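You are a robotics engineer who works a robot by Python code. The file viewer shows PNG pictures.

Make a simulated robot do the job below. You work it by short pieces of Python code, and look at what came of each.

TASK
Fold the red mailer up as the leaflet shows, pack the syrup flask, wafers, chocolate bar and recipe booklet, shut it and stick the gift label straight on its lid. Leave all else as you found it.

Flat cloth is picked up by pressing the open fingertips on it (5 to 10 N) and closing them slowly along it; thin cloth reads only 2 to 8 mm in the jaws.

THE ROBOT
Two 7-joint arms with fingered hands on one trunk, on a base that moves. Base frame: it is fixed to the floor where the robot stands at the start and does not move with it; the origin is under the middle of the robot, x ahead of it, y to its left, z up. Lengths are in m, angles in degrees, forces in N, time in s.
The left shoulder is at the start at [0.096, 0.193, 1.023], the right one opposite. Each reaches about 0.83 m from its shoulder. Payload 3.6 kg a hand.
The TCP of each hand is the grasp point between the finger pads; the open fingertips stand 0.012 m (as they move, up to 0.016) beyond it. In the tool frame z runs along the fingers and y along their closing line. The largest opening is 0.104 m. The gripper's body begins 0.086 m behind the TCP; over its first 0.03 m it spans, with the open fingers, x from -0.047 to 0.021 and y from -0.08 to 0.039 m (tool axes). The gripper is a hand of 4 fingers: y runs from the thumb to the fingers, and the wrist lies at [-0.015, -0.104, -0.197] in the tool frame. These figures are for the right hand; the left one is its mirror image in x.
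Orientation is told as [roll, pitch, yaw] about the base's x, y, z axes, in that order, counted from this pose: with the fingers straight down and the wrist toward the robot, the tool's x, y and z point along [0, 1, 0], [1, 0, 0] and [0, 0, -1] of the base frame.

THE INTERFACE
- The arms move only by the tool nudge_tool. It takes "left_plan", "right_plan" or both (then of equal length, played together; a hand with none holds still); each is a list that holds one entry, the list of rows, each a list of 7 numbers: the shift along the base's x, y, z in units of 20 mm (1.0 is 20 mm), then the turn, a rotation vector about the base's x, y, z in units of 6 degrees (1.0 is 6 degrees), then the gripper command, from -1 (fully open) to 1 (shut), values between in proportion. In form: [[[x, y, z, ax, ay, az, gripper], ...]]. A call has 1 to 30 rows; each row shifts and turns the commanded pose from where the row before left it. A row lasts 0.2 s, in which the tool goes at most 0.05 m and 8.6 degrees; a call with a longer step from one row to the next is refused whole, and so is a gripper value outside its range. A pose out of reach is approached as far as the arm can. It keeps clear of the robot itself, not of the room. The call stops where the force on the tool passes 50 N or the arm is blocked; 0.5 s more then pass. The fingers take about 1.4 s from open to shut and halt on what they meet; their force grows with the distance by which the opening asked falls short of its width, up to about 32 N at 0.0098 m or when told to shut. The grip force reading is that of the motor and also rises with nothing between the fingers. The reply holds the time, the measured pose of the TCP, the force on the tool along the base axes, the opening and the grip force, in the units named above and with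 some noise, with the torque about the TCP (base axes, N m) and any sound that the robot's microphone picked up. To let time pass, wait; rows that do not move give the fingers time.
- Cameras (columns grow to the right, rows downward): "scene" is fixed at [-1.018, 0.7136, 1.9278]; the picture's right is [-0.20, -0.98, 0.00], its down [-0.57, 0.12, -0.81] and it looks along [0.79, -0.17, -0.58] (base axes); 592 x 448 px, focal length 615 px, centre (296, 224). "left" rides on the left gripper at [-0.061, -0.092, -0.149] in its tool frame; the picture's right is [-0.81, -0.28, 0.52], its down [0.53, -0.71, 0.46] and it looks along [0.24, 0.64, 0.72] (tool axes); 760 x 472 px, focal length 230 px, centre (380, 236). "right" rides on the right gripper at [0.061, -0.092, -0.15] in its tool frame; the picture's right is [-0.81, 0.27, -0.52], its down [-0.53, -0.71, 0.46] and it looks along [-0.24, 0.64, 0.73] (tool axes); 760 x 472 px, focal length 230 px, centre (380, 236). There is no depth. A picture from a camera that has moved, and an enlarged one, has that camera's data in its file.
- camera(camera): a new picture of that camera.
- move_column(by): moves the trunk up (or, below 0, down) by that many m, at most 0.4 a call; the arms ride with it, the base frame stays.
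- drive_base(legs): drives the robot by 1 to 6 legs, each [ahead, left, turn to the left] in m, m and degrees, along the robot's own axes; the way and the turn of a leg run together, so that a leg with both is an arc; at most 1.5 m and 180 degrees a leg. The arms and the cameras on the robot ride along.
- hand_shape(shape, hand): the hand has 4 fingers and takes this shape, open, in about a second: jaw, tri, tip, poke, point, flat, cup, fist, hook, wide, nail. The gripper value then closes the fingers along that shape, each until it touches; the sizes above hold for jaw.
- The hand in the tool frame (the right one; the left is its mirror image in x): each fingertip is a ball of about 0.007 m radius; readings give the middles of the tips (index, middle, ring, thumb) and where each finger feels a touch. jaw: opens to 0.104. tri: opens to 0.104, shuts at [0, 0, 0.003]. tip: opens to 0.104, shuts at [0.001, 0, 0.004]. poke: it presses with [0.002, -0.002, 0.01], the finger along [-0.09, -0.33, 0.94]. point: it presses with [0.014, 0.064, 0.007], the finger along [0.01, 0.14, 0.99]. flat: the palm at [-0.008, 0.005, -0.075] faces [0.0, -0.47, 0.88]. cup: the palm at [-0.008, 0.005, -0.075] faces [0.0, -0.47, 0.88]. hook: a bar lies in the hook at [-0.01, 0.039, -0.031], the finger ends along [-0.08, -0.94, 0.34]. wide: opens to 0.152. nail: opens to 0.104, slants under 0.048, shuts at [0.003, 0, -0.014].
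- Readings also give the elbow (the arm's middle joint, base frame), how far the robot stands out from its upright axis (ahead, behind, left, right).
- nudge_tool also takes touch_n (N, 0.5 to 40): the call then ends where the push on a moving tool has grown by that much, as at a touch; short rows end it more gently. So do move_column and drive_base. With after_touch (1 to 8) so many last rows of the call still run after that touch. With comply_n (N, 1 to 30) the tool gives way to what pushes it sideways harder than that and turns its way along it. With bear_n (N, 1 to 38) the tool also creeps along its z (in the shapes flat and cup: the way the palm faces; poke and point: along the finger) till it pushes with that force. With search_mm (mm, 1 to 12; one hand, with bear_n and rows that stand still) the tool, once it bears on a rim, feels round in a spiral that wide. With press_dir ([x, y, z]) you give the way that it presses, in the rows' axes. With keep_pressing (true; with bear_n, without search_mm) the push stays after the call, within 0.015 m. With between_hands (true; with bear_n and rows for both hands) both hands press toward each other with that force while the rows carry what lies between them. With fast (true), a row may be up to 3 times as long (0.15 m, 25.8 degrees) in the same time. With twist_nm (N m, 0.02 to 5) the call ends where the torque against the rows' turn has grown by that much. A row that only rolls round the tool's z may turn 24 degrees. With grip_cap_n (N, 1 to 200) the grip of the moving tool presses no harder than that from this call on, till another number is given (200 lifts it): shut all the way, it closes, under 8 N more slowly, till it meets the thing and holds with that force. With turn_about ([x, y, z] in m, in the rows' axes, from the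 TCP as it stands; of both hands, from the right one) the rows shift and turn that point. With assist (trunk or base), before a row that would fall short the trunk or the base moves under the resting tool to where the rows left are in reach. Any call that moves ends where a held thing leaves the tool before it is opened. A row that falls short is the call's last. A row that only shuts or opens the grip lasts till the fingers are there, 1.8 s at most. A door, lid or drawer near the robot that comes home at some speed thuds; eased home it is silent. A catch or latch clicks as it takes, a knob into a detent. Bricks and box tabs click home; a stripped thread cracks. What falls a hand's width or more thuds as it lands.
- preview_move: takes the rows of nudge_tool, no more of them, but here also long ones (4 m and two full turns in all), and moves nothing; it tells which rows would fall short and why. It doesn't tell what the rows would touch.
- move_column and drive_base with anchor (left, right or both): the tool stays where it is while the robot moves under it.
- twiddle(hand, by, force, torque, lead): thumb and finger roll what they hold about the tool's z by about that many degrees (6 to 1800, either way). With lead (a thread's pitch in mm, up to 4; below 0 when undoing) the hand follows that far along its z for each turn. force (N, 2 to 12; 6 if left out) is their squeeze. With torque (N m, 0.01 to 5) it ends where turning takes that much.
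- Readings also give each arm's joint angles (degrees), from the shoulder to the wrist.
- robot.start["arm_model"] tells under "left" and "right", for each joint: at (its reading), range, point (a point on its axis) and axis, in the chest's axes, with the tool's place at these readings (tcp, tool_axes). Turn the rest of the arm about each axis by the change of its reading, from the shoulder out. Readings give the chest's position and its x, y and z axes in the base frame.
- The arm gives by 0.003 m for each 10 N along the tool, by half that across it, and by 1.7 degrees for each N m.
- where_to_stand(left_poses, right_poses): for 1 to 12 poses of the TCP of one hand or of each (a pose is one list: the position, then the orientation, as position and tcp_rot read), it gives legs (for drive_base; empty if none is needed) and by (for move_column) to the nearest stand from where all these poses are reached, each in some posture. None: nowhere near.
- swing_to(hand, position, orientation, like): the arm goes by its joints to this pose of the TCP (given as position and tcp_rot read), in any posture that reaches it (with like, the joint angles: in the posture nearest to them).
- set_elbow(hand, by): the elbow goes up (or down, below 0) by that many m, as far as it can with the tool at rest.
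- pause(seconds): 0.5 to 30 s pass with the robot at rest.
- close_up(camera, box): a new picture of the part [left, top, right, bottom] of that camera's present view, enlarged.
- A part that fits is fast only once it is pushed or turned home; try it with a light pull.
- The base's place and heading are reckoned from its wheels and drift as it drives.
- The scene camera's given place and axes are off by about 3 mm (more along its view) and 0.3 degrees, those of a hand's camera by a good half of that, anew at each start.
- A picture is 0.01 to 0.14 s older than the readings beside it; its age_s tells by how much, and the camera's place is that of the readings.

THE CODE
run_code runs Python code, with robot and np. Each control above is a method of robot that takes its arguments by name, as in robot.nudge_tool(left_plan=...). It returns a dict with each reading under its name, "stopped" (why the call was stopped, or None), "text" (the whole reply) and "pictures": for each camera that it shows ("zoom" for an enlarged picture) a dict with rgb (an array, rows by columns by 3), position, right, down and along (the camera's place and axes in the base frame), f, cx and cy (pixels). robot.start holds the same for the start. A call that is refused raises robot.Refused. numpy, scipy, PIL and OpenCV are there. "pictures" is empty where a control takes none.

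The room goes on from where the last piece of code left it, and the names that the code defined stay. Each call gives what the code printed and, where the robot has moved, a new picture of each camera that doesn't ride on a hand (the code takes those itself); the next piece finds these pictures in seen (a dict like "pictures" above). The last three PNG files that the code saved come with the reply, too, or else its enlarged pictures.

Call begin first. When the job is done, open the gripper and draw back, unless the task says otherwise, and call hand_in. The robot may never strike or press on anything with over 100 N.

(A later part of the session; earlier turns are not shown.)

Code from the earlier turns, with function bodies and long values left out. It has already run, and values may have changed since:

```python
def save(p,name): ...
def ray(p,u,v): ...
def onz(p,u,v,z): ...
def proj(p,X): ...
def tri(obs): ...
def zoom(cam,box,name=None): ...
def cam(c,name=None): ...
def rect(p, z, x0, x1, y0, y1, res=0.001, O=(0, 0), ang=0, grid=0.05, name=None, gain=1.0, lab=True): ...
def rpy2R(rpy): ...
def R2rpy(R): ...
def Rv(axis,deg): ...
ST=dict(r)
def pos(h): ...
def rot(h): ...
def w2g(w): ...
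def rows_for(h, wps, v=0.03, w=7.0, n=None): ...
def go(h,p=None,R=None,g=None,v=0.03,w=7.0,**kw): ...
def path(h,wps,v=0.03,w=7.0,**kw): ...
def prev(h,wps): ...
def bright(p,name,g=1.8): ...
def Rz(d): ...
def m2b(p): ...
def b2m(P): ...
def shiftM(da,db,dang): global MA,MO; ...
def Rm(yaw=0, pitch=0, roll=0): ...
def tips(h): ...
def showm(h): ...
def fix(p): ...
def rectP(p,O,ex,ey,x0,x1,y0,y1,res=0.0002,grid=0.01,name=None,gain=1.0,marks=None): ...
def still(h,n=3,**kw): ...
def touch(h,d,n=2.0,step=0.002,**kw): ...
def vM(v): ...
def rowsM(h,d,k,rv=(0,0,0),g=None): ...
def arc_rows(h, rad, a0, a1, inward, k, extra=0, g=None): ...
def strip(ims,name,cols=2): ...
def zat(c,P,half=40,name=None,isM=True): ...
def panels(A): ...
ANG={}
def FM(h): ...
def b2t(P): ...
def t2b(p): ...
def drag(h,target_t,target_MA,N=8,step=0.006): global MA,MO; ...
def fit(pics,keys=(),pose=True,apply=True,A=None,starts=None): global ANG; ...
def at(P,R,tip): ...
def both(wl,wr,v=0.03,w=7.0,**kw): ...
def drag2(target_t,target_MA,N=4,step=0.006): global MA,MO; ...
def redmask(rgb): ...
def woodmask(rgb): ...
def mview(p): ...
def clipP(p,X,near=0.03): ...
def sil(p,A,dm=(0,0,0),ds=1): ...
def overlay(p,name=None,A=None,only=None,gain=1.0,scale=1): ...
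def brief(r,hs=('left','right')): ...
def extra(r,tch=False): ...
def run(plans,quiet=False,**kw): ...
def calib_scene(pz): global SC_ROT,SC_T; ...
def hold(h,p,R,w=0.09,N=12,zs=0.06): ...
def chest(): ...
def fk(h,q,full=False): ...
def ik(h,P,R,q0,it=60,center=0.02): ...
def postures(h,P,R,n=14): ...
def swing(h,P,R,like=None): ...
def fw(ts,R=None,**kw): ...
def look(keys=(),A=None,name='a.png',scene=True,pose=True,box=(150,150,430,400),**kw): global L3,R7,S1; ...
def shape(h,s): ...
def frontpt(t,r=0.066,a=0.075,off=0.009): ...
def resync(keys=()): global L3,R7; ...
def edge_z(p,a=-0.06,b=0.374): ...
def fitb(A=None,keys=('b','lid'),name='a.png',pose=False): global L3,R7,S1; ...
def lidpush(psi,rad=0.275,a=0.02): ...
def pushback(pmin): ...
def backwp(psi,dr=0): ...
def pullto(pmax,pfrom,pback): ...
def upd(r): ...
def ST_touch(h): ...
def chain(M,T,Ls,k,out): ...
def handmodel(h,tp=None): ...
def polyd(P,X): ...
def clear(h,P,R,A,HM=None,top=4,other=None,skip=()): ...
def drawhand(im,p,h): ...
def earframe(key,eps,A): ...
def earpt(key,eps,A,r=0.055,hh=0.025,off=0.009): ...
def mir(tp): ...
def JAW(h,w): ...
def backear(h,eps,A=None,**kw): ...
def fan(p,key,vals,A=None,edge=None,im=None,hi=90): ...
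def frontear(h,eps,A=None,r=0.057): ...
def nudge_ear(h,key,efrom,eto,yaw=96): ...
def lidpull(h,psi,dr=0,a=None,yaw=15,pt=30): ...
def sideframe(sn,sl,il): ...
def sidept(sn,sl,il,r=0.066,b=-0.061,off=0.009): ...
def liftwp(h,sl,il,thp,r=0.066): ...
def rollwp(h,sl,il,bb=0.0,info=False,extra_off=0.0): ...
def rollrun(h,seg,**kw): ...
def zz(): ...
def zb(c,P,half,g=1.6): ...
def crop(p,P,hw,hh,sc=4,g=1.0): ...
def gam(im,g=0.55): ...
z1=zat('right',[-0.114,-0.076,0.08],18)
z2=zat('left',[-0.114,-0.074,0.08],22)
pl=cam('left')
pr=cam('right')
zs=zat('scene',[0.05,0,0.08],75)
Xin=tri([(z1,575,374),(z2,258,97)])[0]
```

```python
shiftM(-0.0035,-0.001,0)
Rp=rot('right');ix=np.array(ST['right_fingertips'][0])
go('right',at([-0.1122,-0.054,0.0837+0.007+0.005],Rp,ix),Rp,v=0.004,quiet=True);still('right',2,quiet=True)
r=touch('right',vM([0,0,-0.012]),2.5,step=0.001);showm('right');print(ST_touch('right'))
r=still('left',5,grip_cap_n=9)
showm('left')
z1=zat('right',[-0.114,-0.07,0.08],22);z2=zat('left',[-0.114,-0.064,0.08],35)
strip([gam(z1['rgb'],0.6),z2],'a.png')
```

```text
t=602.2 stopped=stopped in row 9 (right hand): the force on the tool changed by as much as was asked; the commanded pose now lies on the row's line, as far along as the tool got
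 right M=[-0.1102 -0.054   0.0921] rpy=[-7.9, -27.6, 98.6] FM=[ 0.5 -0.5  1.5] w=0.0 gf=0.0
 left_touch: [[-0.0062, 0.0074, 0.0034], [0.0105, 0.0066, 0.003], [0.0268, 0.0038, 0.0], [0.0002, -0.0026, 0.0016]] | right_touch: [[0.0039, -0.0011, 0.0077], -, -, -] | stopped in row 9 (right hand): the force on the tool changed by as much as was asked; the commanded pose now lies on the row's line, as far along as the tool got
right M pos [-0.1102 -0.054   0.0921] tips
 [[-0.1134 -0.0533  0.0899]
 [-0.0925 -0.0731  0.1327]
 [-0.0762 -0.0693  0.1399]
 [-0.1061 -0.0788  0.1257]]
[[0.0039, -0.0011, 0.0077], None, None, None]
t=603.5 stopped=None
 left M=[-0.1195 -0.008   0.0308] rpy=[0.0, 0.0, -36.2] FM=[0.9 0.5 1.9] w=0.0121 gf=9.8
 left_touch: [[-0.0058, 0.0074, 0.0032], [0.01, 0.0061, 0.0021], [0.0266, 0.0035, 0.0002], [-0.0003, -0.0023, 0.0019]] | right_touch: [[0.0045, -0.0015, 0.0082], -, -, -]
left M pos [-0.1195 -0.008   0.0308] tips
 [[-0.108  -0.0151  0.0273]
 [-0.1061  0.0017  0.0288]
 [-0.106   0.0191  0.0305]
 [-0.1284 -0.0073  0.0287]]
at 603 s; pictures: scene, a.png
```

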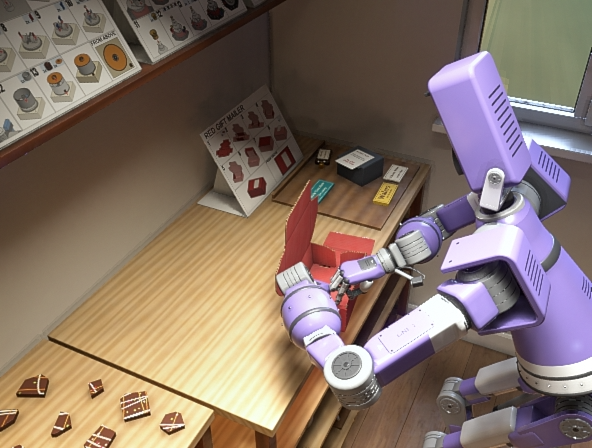

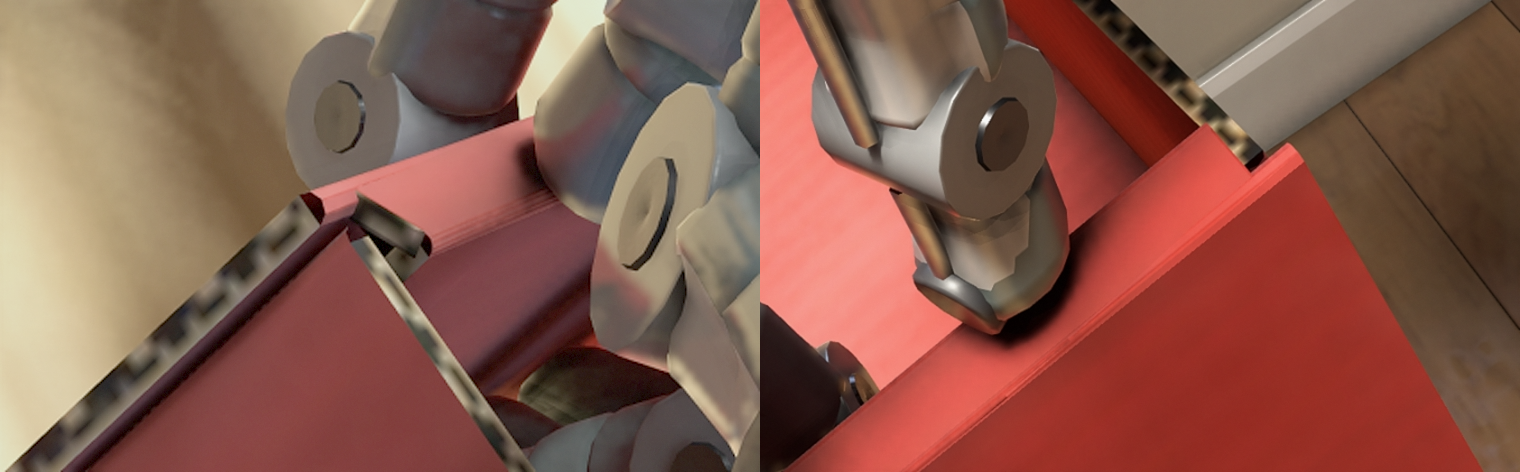

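```python
def tpt(h): return [None if t is None else b2m(pos(h)+rot(h)@np.array(t)).round(4) for t in ST_touch(h)]
print(tpt('right'),tpt('left'))
r=still('right',10,bear_n=15,keep_pressing=True,press_dir=[0,0,-1]);print(r['text'][-400:])
print(tpt('right'),tpt('left'),FM('left'));showm('right')
z1=zat('right',[-0.114,-0.07,0.08],22);z2=zat('left',[-0.114,-0.064,0.08],35)
strip([gam(z1['rgb'],0.6),z2],'a.png')
```

```text
[array([-0.1146, -0.0539,  0.0837]), None, None, None] [array([-0.1128, -0.0146,  0.0276]), array([-0.1122,  0.0012,  0.0287]), array([-0.1128,  0.018 ,  0.0306]), array([-0.1218, -0.008 ,  0.0289])]
t=606.0 stopped=None
 right M=[-0.1094 -0.0543  0.0897] rpy=[-8.0, -28.5, 98.6] FM=[ 2.1 -3.2 14.8] w=0.0 gf=0.1
 left_touch: [[-0.0056, 0.0074, 0.0032], [0.0114, 0.0062, 0.0038], [0.0275, 0.0042, 0.0006], [0.0008, -0.0018, 0.0019]] | right_touch: [[0.0028, 0.0021, 0.0094], -, -, -]
72.5, 134.2, -4.4, -73.3, 43.7]
right_elbow: [0.2738, 0.0386, 0.9081]
right joints allow a turn about the tool's z of: [90.0, -260.0]
trunk travel left (down, up): [-0.374, 0.162]
robot x, y, heading: [-0.1179, -0.0053, 54.4]
stands out: [0.519, 0.267, 0.494, 0.359]
chest position: [-0.0794, 0.0431, 1.1502]
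chest axes: [[0.5061, 0.7016, -0.5017], [-0.8109, 0.5852, 0.0004], [0.2939, 0.4066, 0.865]]
[array([-0.1145, -0.0501,  0.0822]), None, None, None] [array([-0.113 , -0.0148,  0.0277]), array([-0.1121,  0.0023,  0.0271]), array([-0.1122,  0.0185,  0.0303]), array([-0.1213, -0.0073,  0.029 ])] [-1.0241  0.8007  0.5   ]
right M pos [-0.1094 -0.0543  0.0897] tips
 [[-0.1127 -0.0526  0.0871]
 [-0.0913 -0.0739  0.1298]
 [-0.0749 -0.0703  0.137 ]
 [-0.105  -0.0796  0.123 ]]
at 606 s; pictures: scene, a.png
```

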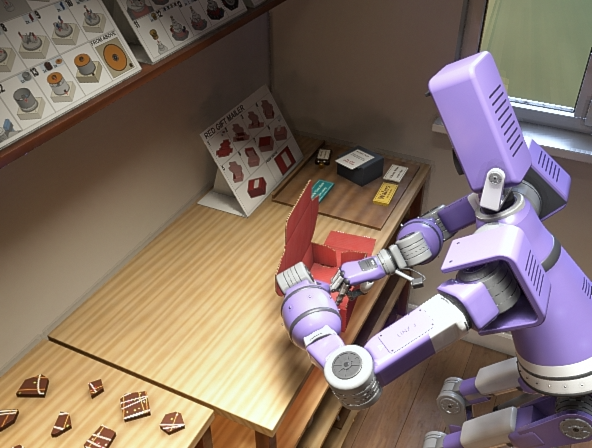

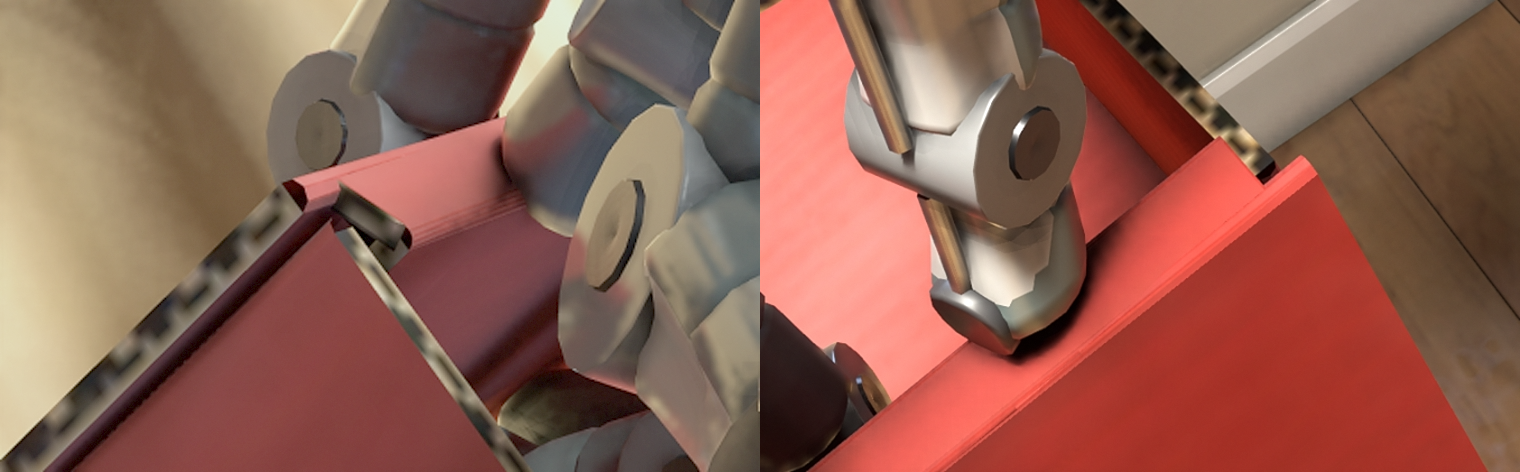

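```python
def snd(r): 
    return [l for l in r['text'].split('\n') if any(k in l.lower() for k in('sound','click','heard','microphone','thud'))]
r=run({'right':rowsM('right',[0.0015,0,0],3)+rowsM('right',[0,0,0],9)},bear_n=26,keep_pressing=True,press_dir=[0,0,-1]);print(snd(r))
print(tpt('right'),tpt('left'),FM('left'))
z1=zat('right',[-0.114,-0.07,0.08],22)
ims=[gam(z1['rgb'],0.6)]
for cap in(6,4.5,3):
    r=still('left',5,grip_cap_n=cap);print(snd(r),tpt('right'),tpt('left'),FM('right'))
    ims.append(gam(zat('right',[-0.114,-0.07,0.08],22)['rgb'],0.6))
    if snd(r): break
strip(ims,'a.png')
```

```text
t=608.8 stopped=None
 right M=[-0.1089 -0.0541  0.0898] rpy=[-7.9, -29.5, 98.8] FM=[-0.3 -1.4 27.2] w=0.0 gf=0.1
 left_touch: [[-0.0059, 0.0072, 0.0029], [0.0109, 0.0059, 0.0027], [0.0279, 0.0041, 0.0008], [-0.0008, -0.0023, 0.0015]] | right_touch: [[0.0014, 0.002, 0.0096], -, -, -]
[]
[array([-0.113 , -0.0491,  0.0823]), None, None, None] [array([-0.1131, -0.0151,  0.0282]), array([-0.1123,  0.0017,  0.0284]), array([-0.1121,  0.0188,  0.0303]), array([-0.1219, -0.0089,  0.0296])] [0.0599 1.5253 0.2   ]
t=609.9 stopped=None
 left M=[-0.1193 -0.0083  0.0313] rpy=[0.1, 0.0, -36.3] FM=[1.4 1.2 0.4] w=0.0097 gf=6.1
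 left_touch: [[-0.007, 0.0078, 0.0033], [0.0099, 0.0055, 0.0027], [0.0273, 0.0047, 0.0016], [0.0002, -0.0022, 0.0018]] | right_touch: [[0.0013, 0.0019, 0.0085], -, -, -]
[] [array([-0.1128, -0.0491,  0.0831]), None, None, None] [array([-0.1124, -0.0162,  0.028 ]), array([-0.1127,  0.0009,  0.0286]), array([-0.1114,  0.0183,  0.0297]), array([-0.1215, -0.0078,  0.0295])] [-1.4272 -0.1144 24.7   ]
t=611.0 stopped=None
 left M=[-0.1193 -0.0084  0.0312] rpy=[0.1, 0.0, -36.3] FM=[1.6 0.8 1.7] w=0.0103 gf=4.5
 left_touch: [[-0.0066, 0.0078, 0.0037], [0.01, 0.0062, 0.0035], [0.0265, 0.0048, 0.001], [0.0008, -0.0022, 0.0026]] | right_touch: [[0.0015, 0.0012, 0.0077], -, -, -]
[] [array([-0.1124, -0.0501,  0.0835]), None, None, None] [array([-0.1123, -0.0158,  0.0275]), array([-0.1119,  0.0008,  0.0277]), array([-0.1113,  0.0174,  0.0302]), array([-0.1214, -0.0073,  0.0286])] [-0.1253 -0.1852 24.9   ]
t=612.1 stopped=None
 left M=[-0.1193 -0.0084  0.0311] rpy=[0.1, 0.1, -36.3] FM=[2.  2.  1.8] w=0.0104 gf=2.6
 left_touch: [[-0.0069, 0.0082, 0.0043], [0.0111, 0.0055, 0.0037], [0.027, 0.0034, 0.0009], [-0.0001, -0.0019, 0.0016]] | right_touch: [[0.0027, 0.0027, 0.0078], -, -, -]
[] [array([-0.1142, -0.0497,  0.084 ]), None, None, None] [array([-0.112 , -0.0162,  0.0268]), array([-0.1125,  0.002 ,  0.0274]), array([-0.1126,  0.018 ,  0.0302]), array([-0.1212, -0.0082,  0.0295])] [-0.8552  0.0926 25.3   ]
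at 612 s; pictures: scene, a.png
```

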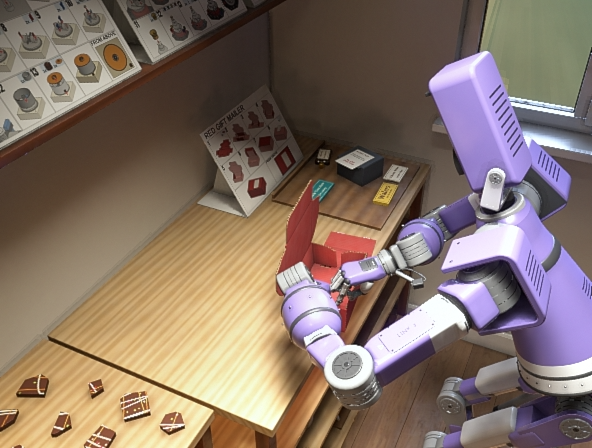

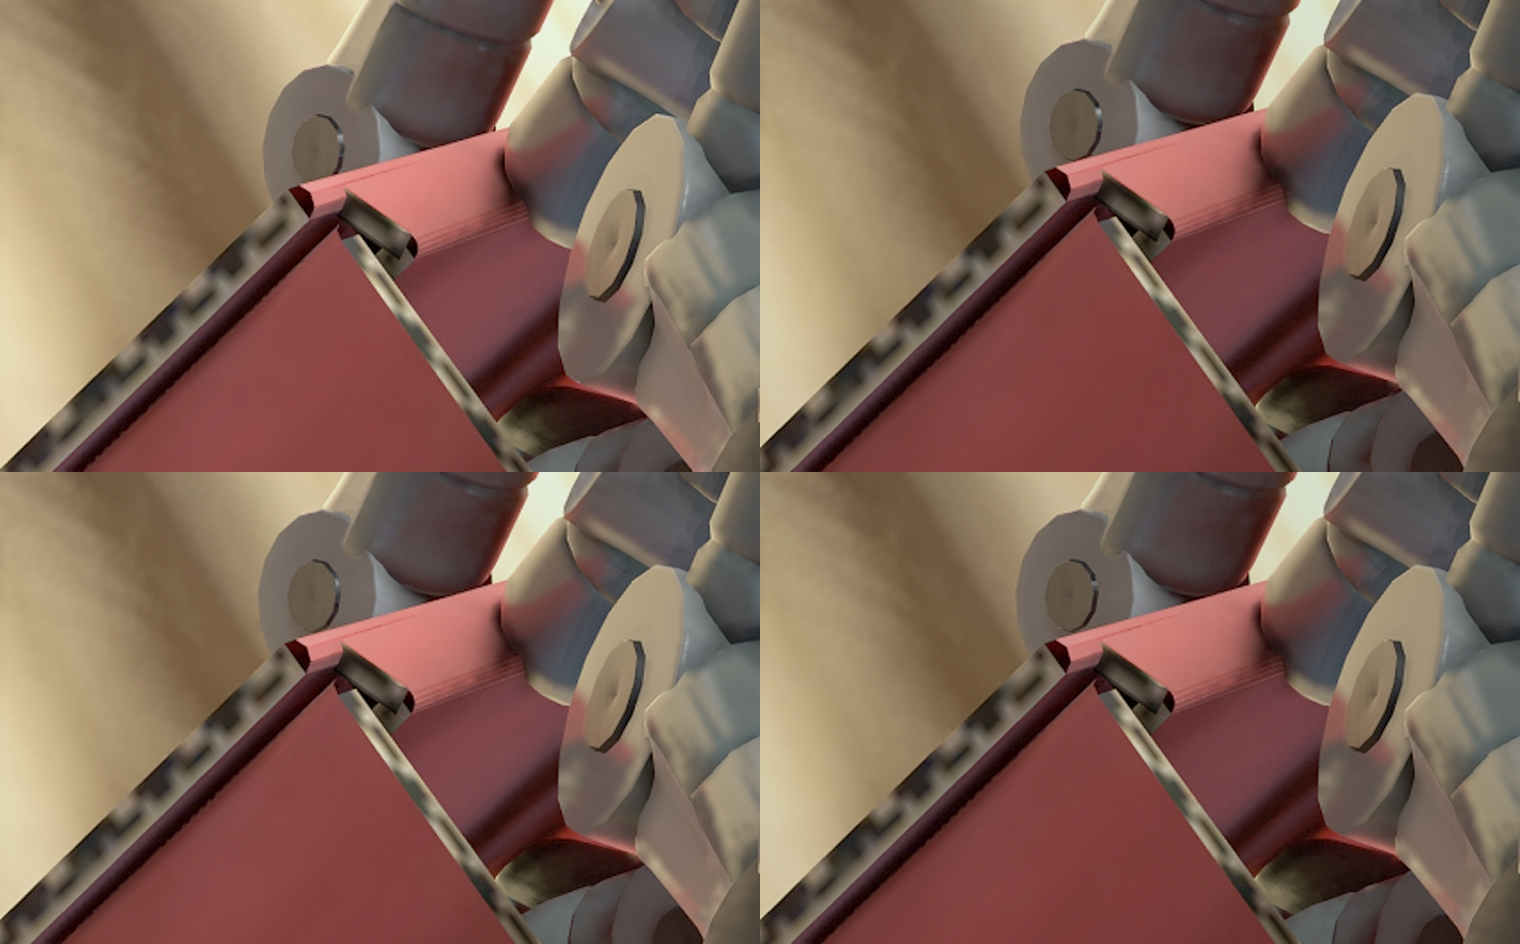

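```python
r=still('left',4,grip_cap_n=5);print(snd(r))
r=run({'right':rowsM('right',[0.001,0.002,0],3)+rowsM('right',[0,0,0],10)},bear_n=36,keep_pressing=True,press_dir=[0,0,-1]);print(snd(r))
print(tpt('right'),tpt('left'),FM('left'));showm('right')
z1=zat('right',[-0.114,-0.07,0.08],22);z2=zat('left',[-0.114,-0.064,0.08],35)
strip([gam(z1['rgb'],0.6),z2,gam(zat('right',[-0.11,0.0,0.03],45)['rgb'],0.55),zat('left',[-0.118,-0.04,0.0],45)],'a.png')
```

```text
t=613.4 stopped=None
 left M=[-0.1194 -0.0084  0.0313] rpy=[0.1, 0.1, -36.3] FM=[-0.1  0.5  1.9] w=0.0102 gf=4.7
 left_touch: [[-0.0075, 0.0083, 0.004], [0.0108, 0.0063, 0.0028], [0.0267, 0.0035, 0.001], [0.0006, -0.0036, 0.0017]] | right_touch: [[0.0033, 0.0026, 0.0101], -, -, -]
[]
t=616.2 stopped=None
 right M=[-0.1105 -0.0538  0.089 ] rpy=[-8.0, -30.0, 99.0] FM=[-1.9 -4.3 34.7] w=0.0 gf=0.0
 left_touch: [[-0.0072, 0.0079, 0.0039], [0.0095, 0.0061, 0.0044], [0.027, 0.0044, 0.001], [-0.0004, -0.0029, 0.002]] | right_touch: [[0.0005, 0.0022, 0.0091], -, -, -]
[]
[array([-0.1139, -0.0482,  0.0822]), None, None, None] [array([-0.1119, -0.0169,  0.0266]), array([-0.1117, -0.0001,  0.0261]), array([-0.1113,  0.0174,  0.0296]), array([-0.1218, -0.0089,  0.0285])] [1.0186 3.9003 1.    ]
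right M pos [-0.1105 -0.0538  0.089 ] tips
 [[-0.114  -0.0531  0.0866]
 [-0.0916 -0.0741  0.1284]
 [-0.0752 -0.0704  0.1354]
 [-0.1054 -0.0797  0.1216]]
at 616 s; pictures: scene, a.png
```

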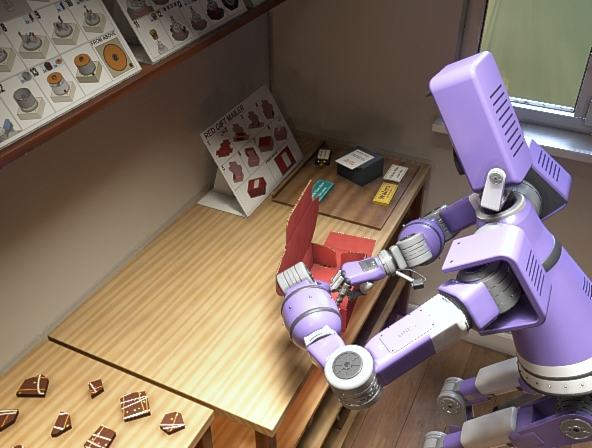

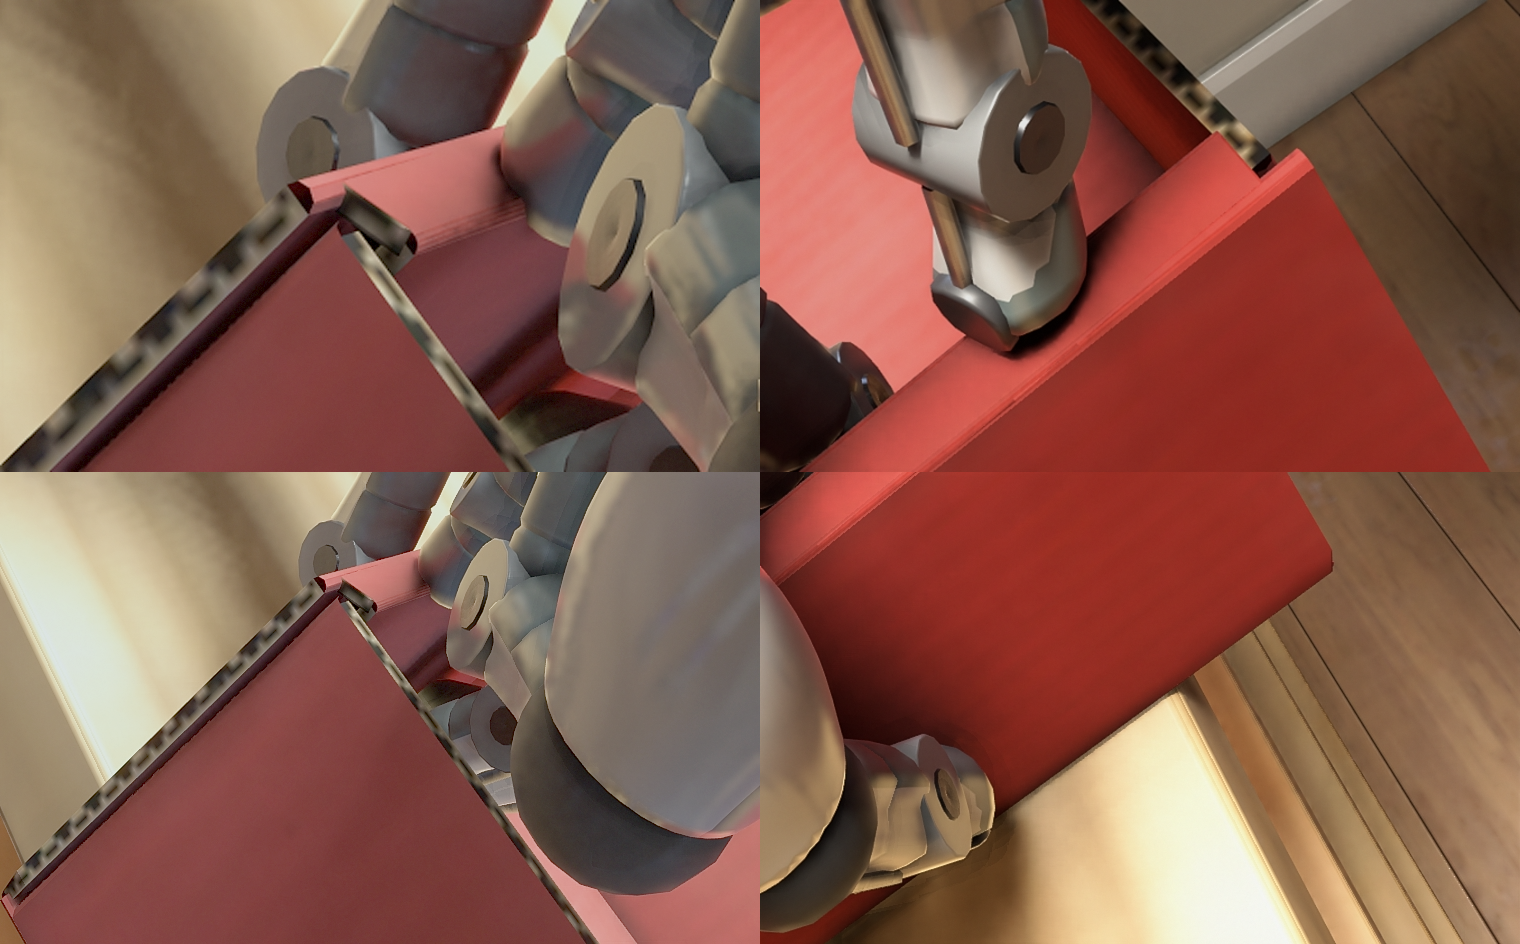

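```python
run({'right':rowsM('right',[0,0,0.012],6)+rowsM('right',[0.01,0,0.015],2)},quiet=True)
Rv_=Rm(40,0,0)
wps=[(m2b([-0.045,-0.04,0.118]),Rm(40,10,-4),None),(m2b([0.0,-0.0,0.10]),Rv_,None),(m2b([-0.005,0.02,0.03]),Rv_,None)]
oL=('left',pos('left'),rot('left'),None)
for w_ in wps: print(clear('right',w_[0],w_[1],ANG,other=oL))
r=prev('right',wps)
if 'short' not in r['text']:
    path('right',wps,0.02,5);still('right',2,quiet=True)
    z1=zat('right',[-0.111,-0.035,0.003],26);z2=zat('right',[-0.111,0.042,0.003],26)
    print(b2m(z1['position']),tpt('left'))
    strip([gam(z1['rgb']),gam(z2['rgb']),cam('right'),cam('left')],'a.png')
```

```text
[(28, 'OTHER palm', 'idx2'), (39, 'f', 'idx2'), (66, 'il', 'idx2'), (70, 'efl', 'idx2')]
[(23, 'lid', 'palm'), (46, 'tuck', 'palm'), (53, 'OTHER palm', 'idx1'), (64, 'f', 'th1')]
[(5, 'lid', 'palm'), (18, 'base', 'idx2'), (19, 'b', 'ring0'), (20, 'table', 'idx2')]
every row is in reach
right fingertips at the last pose, as now bent (base frame): [[0.168, 0.397, 0.83], [0.18, 0.399, 0.878], [0.197, 0.399, 0.886], [0.165, 0.397, 0.873]]
t=621.2 stopped=None
 right M=[-0.0053  0.0197  0.0311] rpy=[0.2, 0.1, 100.7] FM=[-0.2  0.2  0. ] w=0.0 gf=0.1
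 left_touch: [[-0.0061, 0.0076, 0.0037], [0.01, 0.0061, 0.0025], [0.0268, 0.004, 0.0013], [-0.001, -0.0017, 0.0026]]
[ 0.0059 -0.0888  0.18  ] [array([-0.1123, -0.0151,  0.0252]), array([-0.1122,  0.002 ,  0.0261]), array([-0.1132,  0.0186,  0.0283]), array([-0.122 , -0.0088,  0.0274])]
at 622 s; pictures: scene, a.png
```

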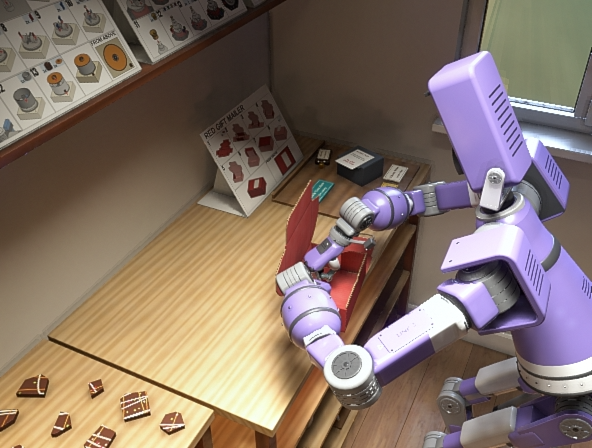

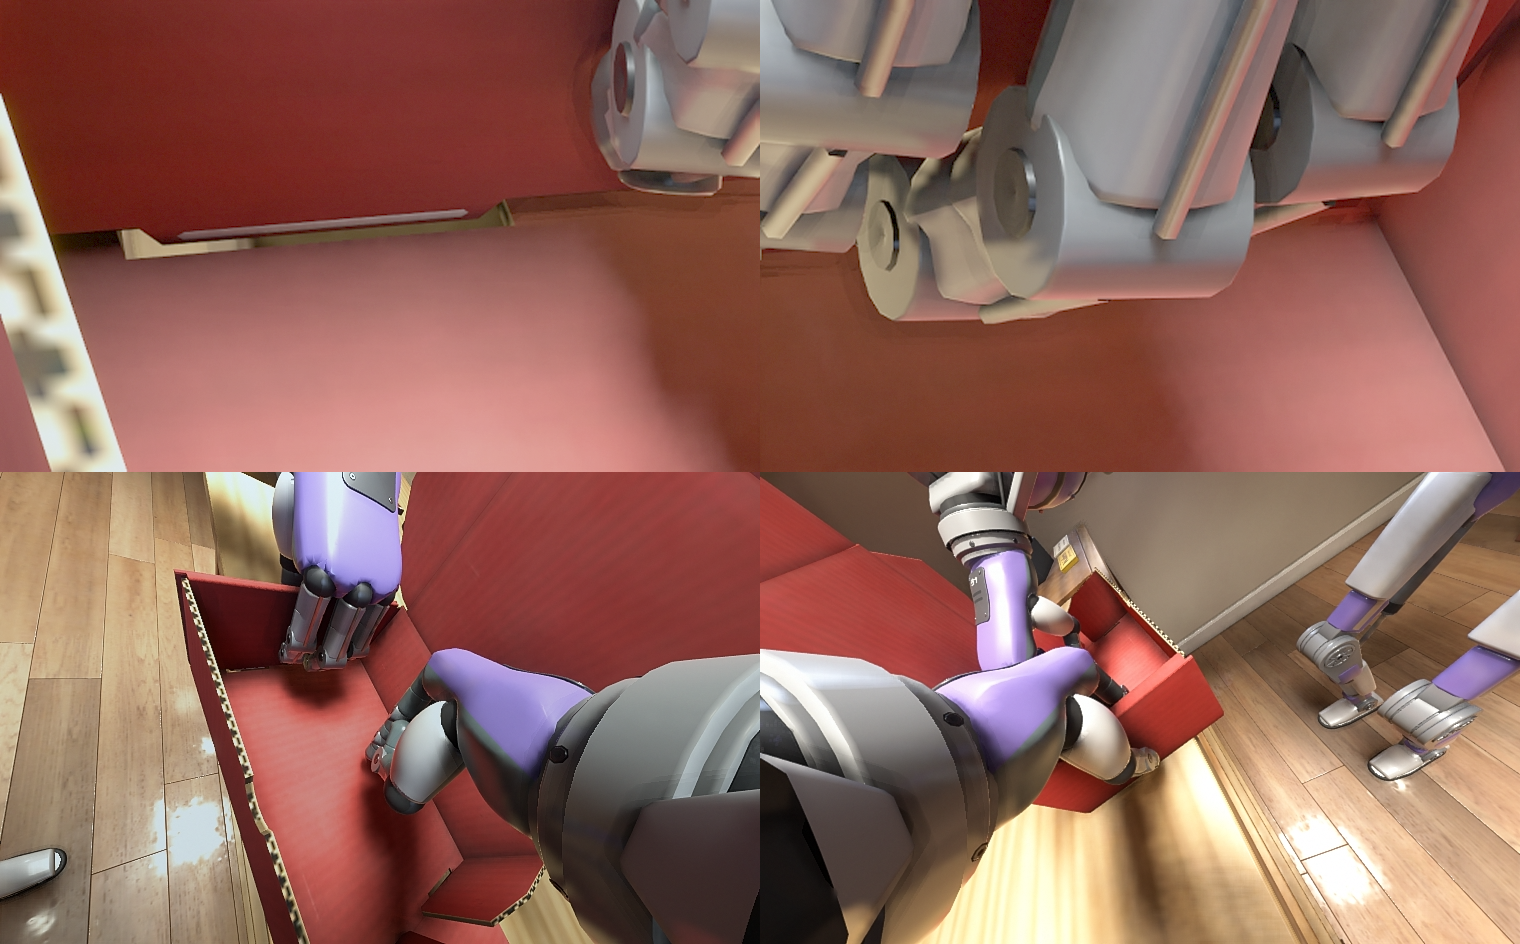

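```python
zA=z1
wps=[(m2b([-0.01,0.0,0.07]),Rv_,None),(m2b([-0.035,0.0,0.11]),Rm(30,-8,0),None)]
for w_ in wps: print(clear('right',w_[0],w_[1],ANG,other=oL))
path('right',wps,0.02,5);still('right',2,quiet=True)
zB=zat('right',[-0.111,-0.035,0.003],20);print(b2m(zB['position']))
wps=[(m2b([0.0,-0.0,0.10]),Rm(60,15,0),None),(m2b([0.01,0.01,0.075]),Rm(85,38,0),None)]
for w_ in wps: print(clear('right',w_[0],w_[1],ANG,other=oL))
r=prev('right',wps)
if 'short' not in r['text']:
    path('right',wps,0.02,5);still('right',2,quiet=True)
    zC=zat('right',[-0.111,-0.035,0.003],20);print(b2m(zC['position']))
    zD=zat('right',[-0.111,0.04,0.003],20)
    strip([gam(zB['rgb']),gam(zC['rgb']),gam(zD['rgb']),cam('right')],'a.png')
```

```text
[(24, 'lid', 'palm'), (34, 'OTHER palm', 'palm'), (42, 'f', 'thenar'), (50, 'b', 'ring0')]
[(15, 'lid', 'palm'), (21, 'OTHER palm', 'idx1'), (36, 'tuck', 'palm'), (51, 'dl', 'palm')]
t=623.4 stopped=None
 right M=[-0.0342 -0.0013  0.1099] rpy=[0.2, 8.0, 90.8] FM=[-0.2 -0.3 -1. ] w=0.0 gf=0.0
 left_touch: [[-0.0072, 0.0082, 0.0039], [0.0096, 0.0057, 0.003], [0.0271, 0.0042, 0.0009], [-0.0001, -0.0027, 0.0019]]
[-0.051  -0.0902  0.2693]
[(36, 'lid', 'palm'), (51, 'tuck', 'palm'), (56, 'OTHER palm', 'idx1'), (58, 'f', 'thenar')]
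[(23, 'ebr', 'thenar'), (30, 'dr', 'wrist'), (30, 'efr', 'thenar'), (31, 'lid', 'palm')]
every row is in reach
right fingertips at the last pose, as now bent (base frame): [[0.176, 0.386, 0.873], [0.211, 0.376, 0.91], [0.226, 0.385, 0.914], [0.199, 0.367, 0.906]]
t=627.2 stopped=None
 right M=[0.0077 0.0112 0.076 ] rpy=[0.1, -38.3, 145.5] FM=[0.2 0.3 0.2] w=0.0 gf=0.1
 left_touch: [[-0.0061, 0.0062, 0.0046], [0.0101, 0.0057, 0.0027], [0.0263, 0.0043, 0.0007], [0.0007, -0.0028, 0.0031]]
[ 0.1675 -0.0647  0.1368]
at 628 s; pictures: scene, a.png
```

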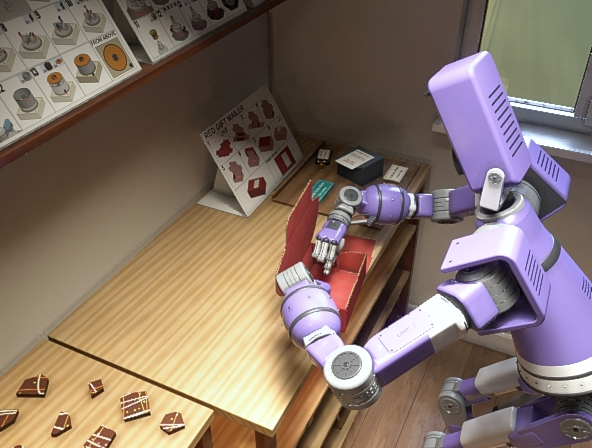

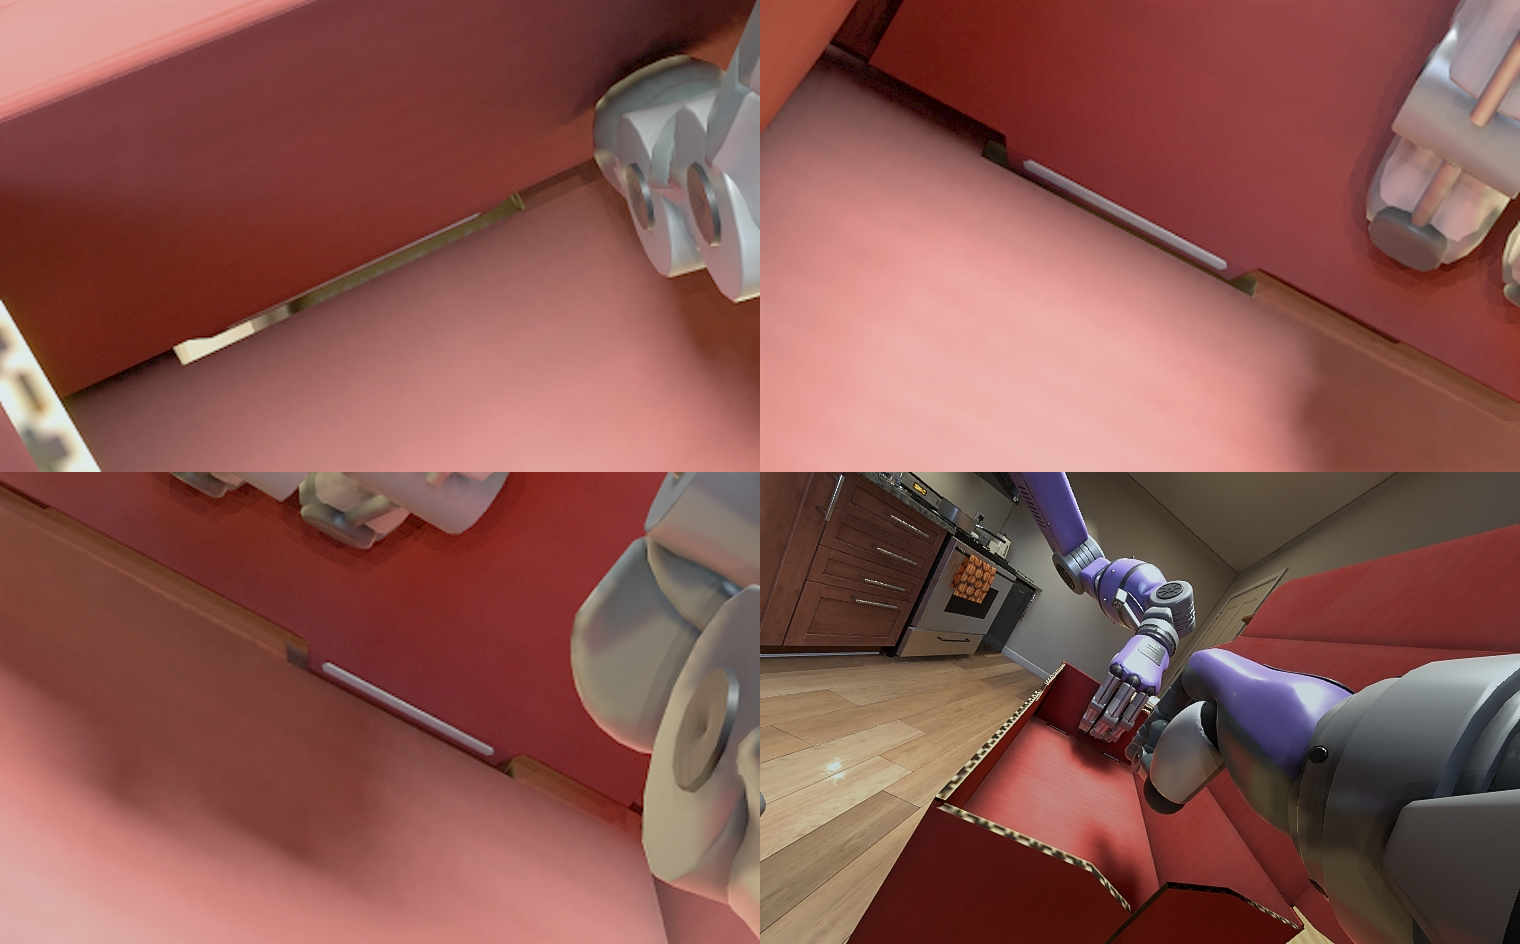

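```python
oL=('left',pos('left'),rot('left'),None);ix=np.array(ST['right_fingertips'][0])
for yaw,pt,rl in[(45,28,-8),(45,15,-8),(70,20,-5),(80,25,0),(70,30,-10)]:
    R=Rm(yaw,pt,rl)
    for a in(-0.085,-0.07):
        P=at([a,-0.058,0.07],R,ix);P2=at([a,-0.069,0.07],R,ix)
        print(yaw,pt,rl,a,clear('right',P,R,ANG,other=oL,top=3),clear('right',P2,R,ANG,other=oL,top=3),round(ik('right',P2,R,np.array(ST['right_joint angles']))[2]))
```

```text
45 28 -8 -0.085 [(5, 'f', 'th1'), (10, 'OTHER palm', 'mid0'), (17, 'il', 'idx1')] [(-5, 'f', 'idx2'), (17, 'il', 'idx1'), (20, 'efl', 'idx2')] 7
45 28 -8 -0.07 [(5, 'f', 'th1'), (15, 'OTHER palm', 'mid0'), (31, 'il', 'idx1')] [(-5, 'f', 'idx2'), (25, 'OTHER palm', 'mid0'), (31, 'il', 'idx1')] 6
45 15 -8 -0.085 [(2, 'OTHER palm', 'mid0'), (8, 'f', 'idx2'), (14, 'il', 'idx1')] [(-3, 'f', 'idx2'), (11, 'OTHER palm', 'ring0'), (14, 'il', 'idx1')] 9
45 15 -8 -0.07 [(6, 'OTHER palm', 'mid0'), (8, 'f', 'idx2'), (29, 'il', 'idx1')] [(-3, 'f', 'idx2'), (16, 'OTHER palm', 'mid0'), (29, 'il', 'idx1')] 8
70 20 -5 -0.085 [(-3, 'OTHER palm', 'ring0'), (3, 'f', 'th1'), (16, 'il', 'idx1')] [(-4, 'f', 'idx2'), (6, 'OTHER palm', 'ring0'), (16, 'il', 'idx1')] 17
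70 20 -5 -0.07 [(3, 'f', 'th1'), (7, 'OTHER palm', 'ring0'), (31, 'il', 'idx1')] [(-4, 'f', 'idx2'), (14, 'OTHER palm', 'ring0'), (31, 'il', 'idx1')] 17
80 25 0 -0.085 [(-7, 'OTHER palm', 'ring0'), (3, 'f', 'th1'), (18, 'il', 'idx2')] [(-4, 'f', 'idx2'), (2, 'OTHER palm', 'ring0'), (18, 'il', 'idx2')] 27
80 25 0 -0.07 [(3, 'f', 'th1'), (4, 'OTHER palm', 'ring0'), (33, 'il', 'idx2')] [(-4, 'f', 'idx2'), (10, 'OTHER palm', 'ring0'), (33, 'il', 'idx2')] 27
70 30 -10 -0.085 [(-3, 'f', 'th1'), (6, 'OTHER palm', 'ring0'), (18, 'il', 'idx2')] [(-5, 'f', 'idx2'), (15, 'OTHER palm', 'ring0'), (18, 'il', 'idx2')] 15
70 30 -10 -0.07 [(-3, 'f', 'th1'), (16, 'OTHER palm', 'mid0'), (33, 'il', 'idx2')] [(-5, 'f', 'idx2'), (23, 'OTHER palm', 'ring0'), (33, 'il', 'idx2')] 14
at 628 s; pictures: none, as the robot has not moved
```

```python
R=Rm(50,24,-8)
wps=[(m2b([-0.01,0.0,0.105]),Rm(65,22,-3),None),(at([-0.072,-0.056,0.10],R,ix),R,None),(at([-0.072,-0.058,0.0735],R,ix),R,None)]
for w_ in wps: print(clear('right',w_[0],w_[1],ANG,other=oL))
r=prev('right',wps)
if 'short' not in r['text']:
    path('right',wps,0.012,5);still('right',2,quiet=True);showm('right')
    za=zat('left',[-0.114,-0.072,0.08],25)
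    r=run({'right':rowsM('right',[0,-0.012,0],12)+rowsM('right',[0,0,0],3)});print(snd(r),tpt('right'));showm('right')
    zb_=zat('left',[-0.114,-0.072,0.08],25)
    strip([za,zb_,gam(zat('right',[-0.114,-0.07,0.08],25)['rgb'],0.6),cam('left')],'a.png')
```

```text
[(44, 'lid', 'palm'), (48, 'OTHER palm', 'idx2'), (53, 'tuck', 'palm'), (56, 'f', 'thenar')]
[(19, 'f', 'idx2'), (20, 'OTHER palm', 'idx2'), (36, 'il', 'idx2'), (40, 'efl', 'idx2')]
[(7, 'f', 'idx2'), (12, 'OTHER palm', 'mid0'), (29, 'il', 'idx1'), (32, 'efl', 'idx2')]
every row is in reach
right fingertips at the last pose, as now bent (base frame): [[0.076, 0.364, 0.872], [0.089, 0.343, 0.917], [0.105, 0.342, 0.925], [0.074, 0.342, 0.91]]
t=632.0 stopped=None
 right M=[-0.0673 -0.0577  0.0755] rpy=[-7.9, -23.9, 111.1] FM=[-0.5 -0.2  0.3] w=0.0 gf=0.1
 left_touch: [[-0.0059, 0.007, 0.0041], [0.0101, 0.0053, 0.0036], [0.0271, 0.004, 0.001], [-0.0003, -0.0029, 0.0016]]
right M pos [-0.0673 -0.0577  0.0756] tips
 [[-0.0703 -0.0584  0.0732]
 [-0.0478 -0.0709  0.1177]
 [-0.0331 -0.0634  0.1253]
 [-0.0596 -0.0797  0.1105]]
t=635.6 stopped=None
 right M=[-0.0668 -0.0695  0.0757] rpy=[-7.9, -23.9, 111.0] FM=[-0.3  1.3  1.2] w=0.0 gf=0.1
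 left_touch: [[-0.006, 0.0066, 0.0035], [0.0097, 0.0052, 0.0045], [0.0274, 0.0036, 0.0004], [0.0, -0.003, 0.0034]] | right_touch: [[0.007, -0.0002, -0.005], -, -, -]
[] [array([-0.0702, -0.0765,  0.0793]), None, None, None]
right M pos [-0.0668 -0.0695  0.0757] tips
 [[-0.0695 -0.07    0.0732]
 [-0.0474 -0.0826  0.1178]
 [-0.0327 -0.0751  0.1255]
 [-0.0591 -0.0914  0.1107]]
at 636 s; pictures: scene, a.png
```

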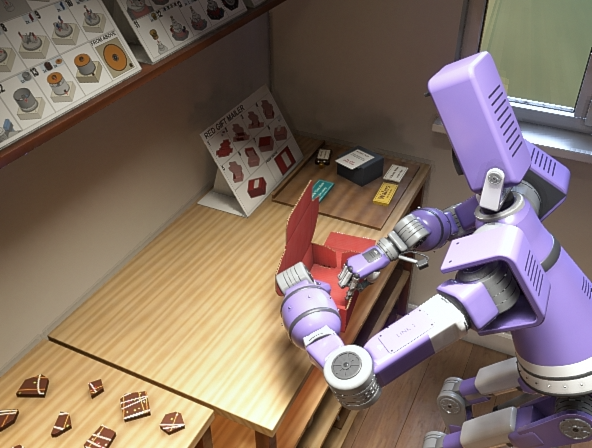

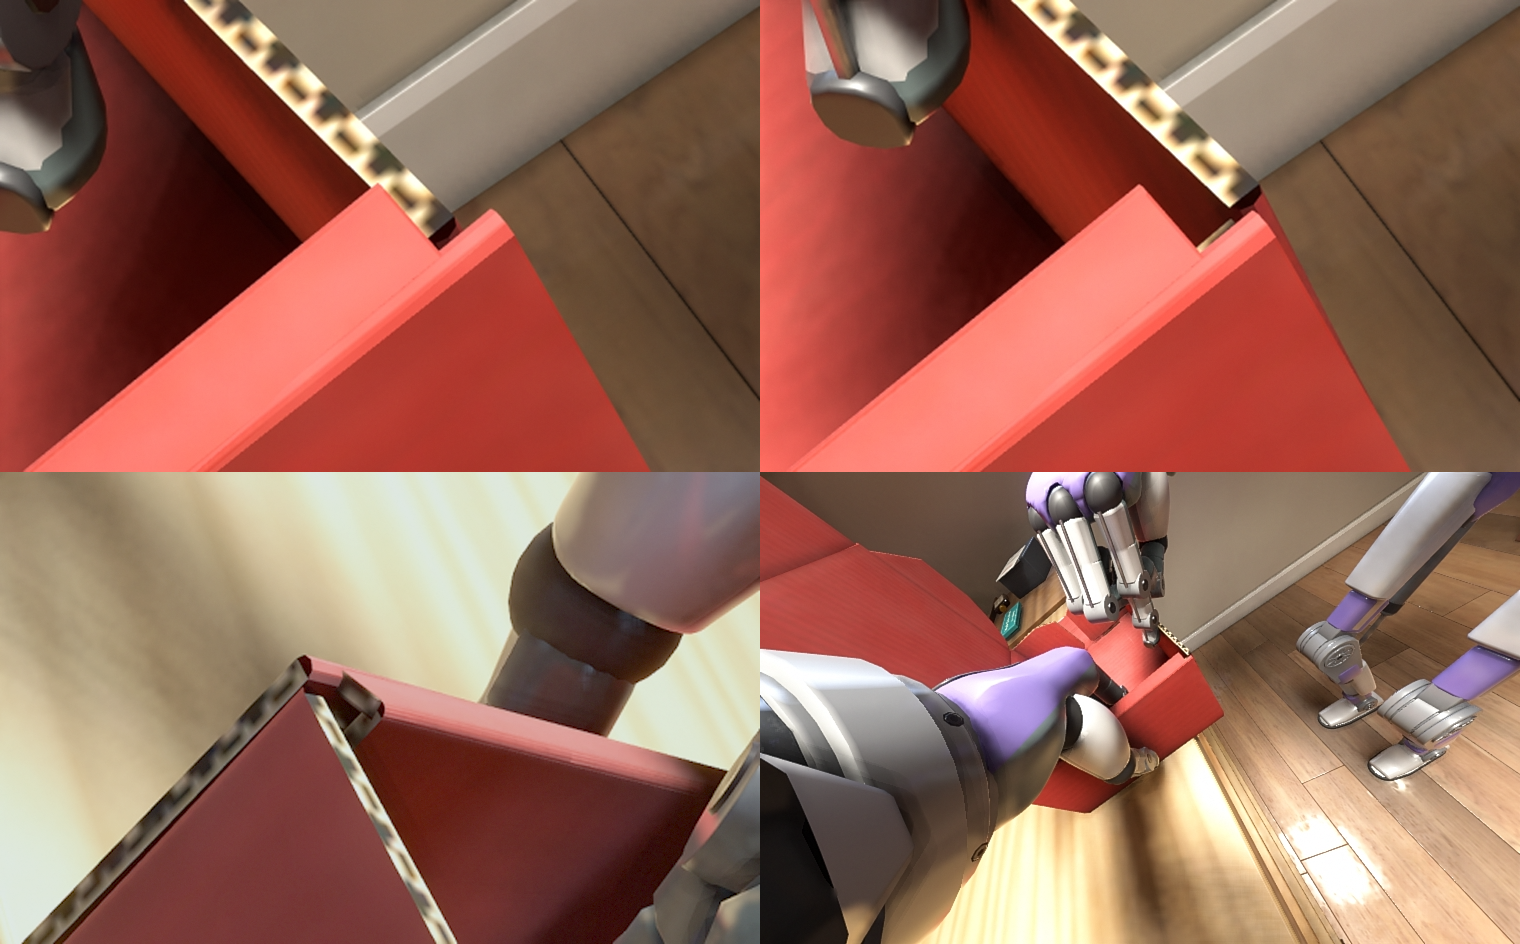

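```python
run({'right':rowsM('right',[0,0.005,0],2)+rowsM('right',[0,0.002,0.03],3)},quiet=True)
R=Rm(42,28,-8)
path('right',[(at([-0.1125,-0.052,0.104],R,ix),R,None),(at([-0.1122,-0.052,0.094],R,ix),R,None)],0.01,4,quiet=True);still('right',2,quiet=True)
za=zat('left',[-0.114,-0.068,0.08],30)
r=touch('right',vM([0,0,-0.010]),2.5,step=0.001,quiet=True);print(tpt('right'))
r=still('right',10,bear_n=15,keep_pressing=True,press_dir=[0,0,-1]);print(snd(r),tpt('right'),tpt('left'));showm('right')
strip([za,zat('left',[-0.114,-0.068,0.08],30),gam(zat('right',[-0.114,-0.07,0.08],22)['rgb'],0.6)],'a.png')
```

```text
t=641.3 stopped=stopped in row 7 (right hand): the force on the tool changed by as much as was asked; the commanded pose now lies on the row's line, as far along as the tool got
 right M=[-0.1092 -0.0515  0.0909] rpy=[-8.2, -28.1, 102.5] FM=[ 0.8 -0.9  1.3] w=0.0 gf=0.1
 left_touch: [[-0.0054, 0.0073, 0.0043], [0.0101, 0.0054, 0.0038], [0.027, 0.0033, 0.001], [-0.0001, -0.0036, 0.0022]] | right_touch: [[0.0046, -0.0003, 0.0077], -, -, -] | stopped in row 7 (right hand): the force on the tool changed by as much as was asked; the commanded pose now lies on the row's line, as far along as the tool got
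[array([-0.1142, -0.0511,  0.0835]), None, None, None]
t=643.8 stopped=None
 right M=[-0.1086 -0.051   0.0883] rpy=[-8.4, -28.9, 102.5] FM=[ 1.6 -0.6 13.6] w=0.0 gf=0.1
 left_touch: [[-0.0055, 0.0068, 0.0038], [0.0102, 0.0049, 0.0046], [0.0271, 0.0033, 0.0011], [-0.0002, -0.003, 0.0017]] | right_touch: [[0.0032, 0.0032, 0.0089], -, -, -]
[] [array([-0.1148, -0.0468,  0.0817]), None, None, None] [array([-0.1133, -0.0149,  0.025 ]), array([-0.1133,  0.0009,  0.0242]), array([-0.1128,  0.0179,  0.0277]), array([-0.1224, -0.0085,  0.0271])]
right M pos [-0.1086 -0.051   0.0883] tips
 [[-0.111  -0.0507  0.0858]
 [-0.0893 -0.0698  0.1283]
 [-0.0732 -0.0651  0.1355]
 [-0.1026 -0.0762  0.1213]]
at 644 s; pictures: scene, a.png
```

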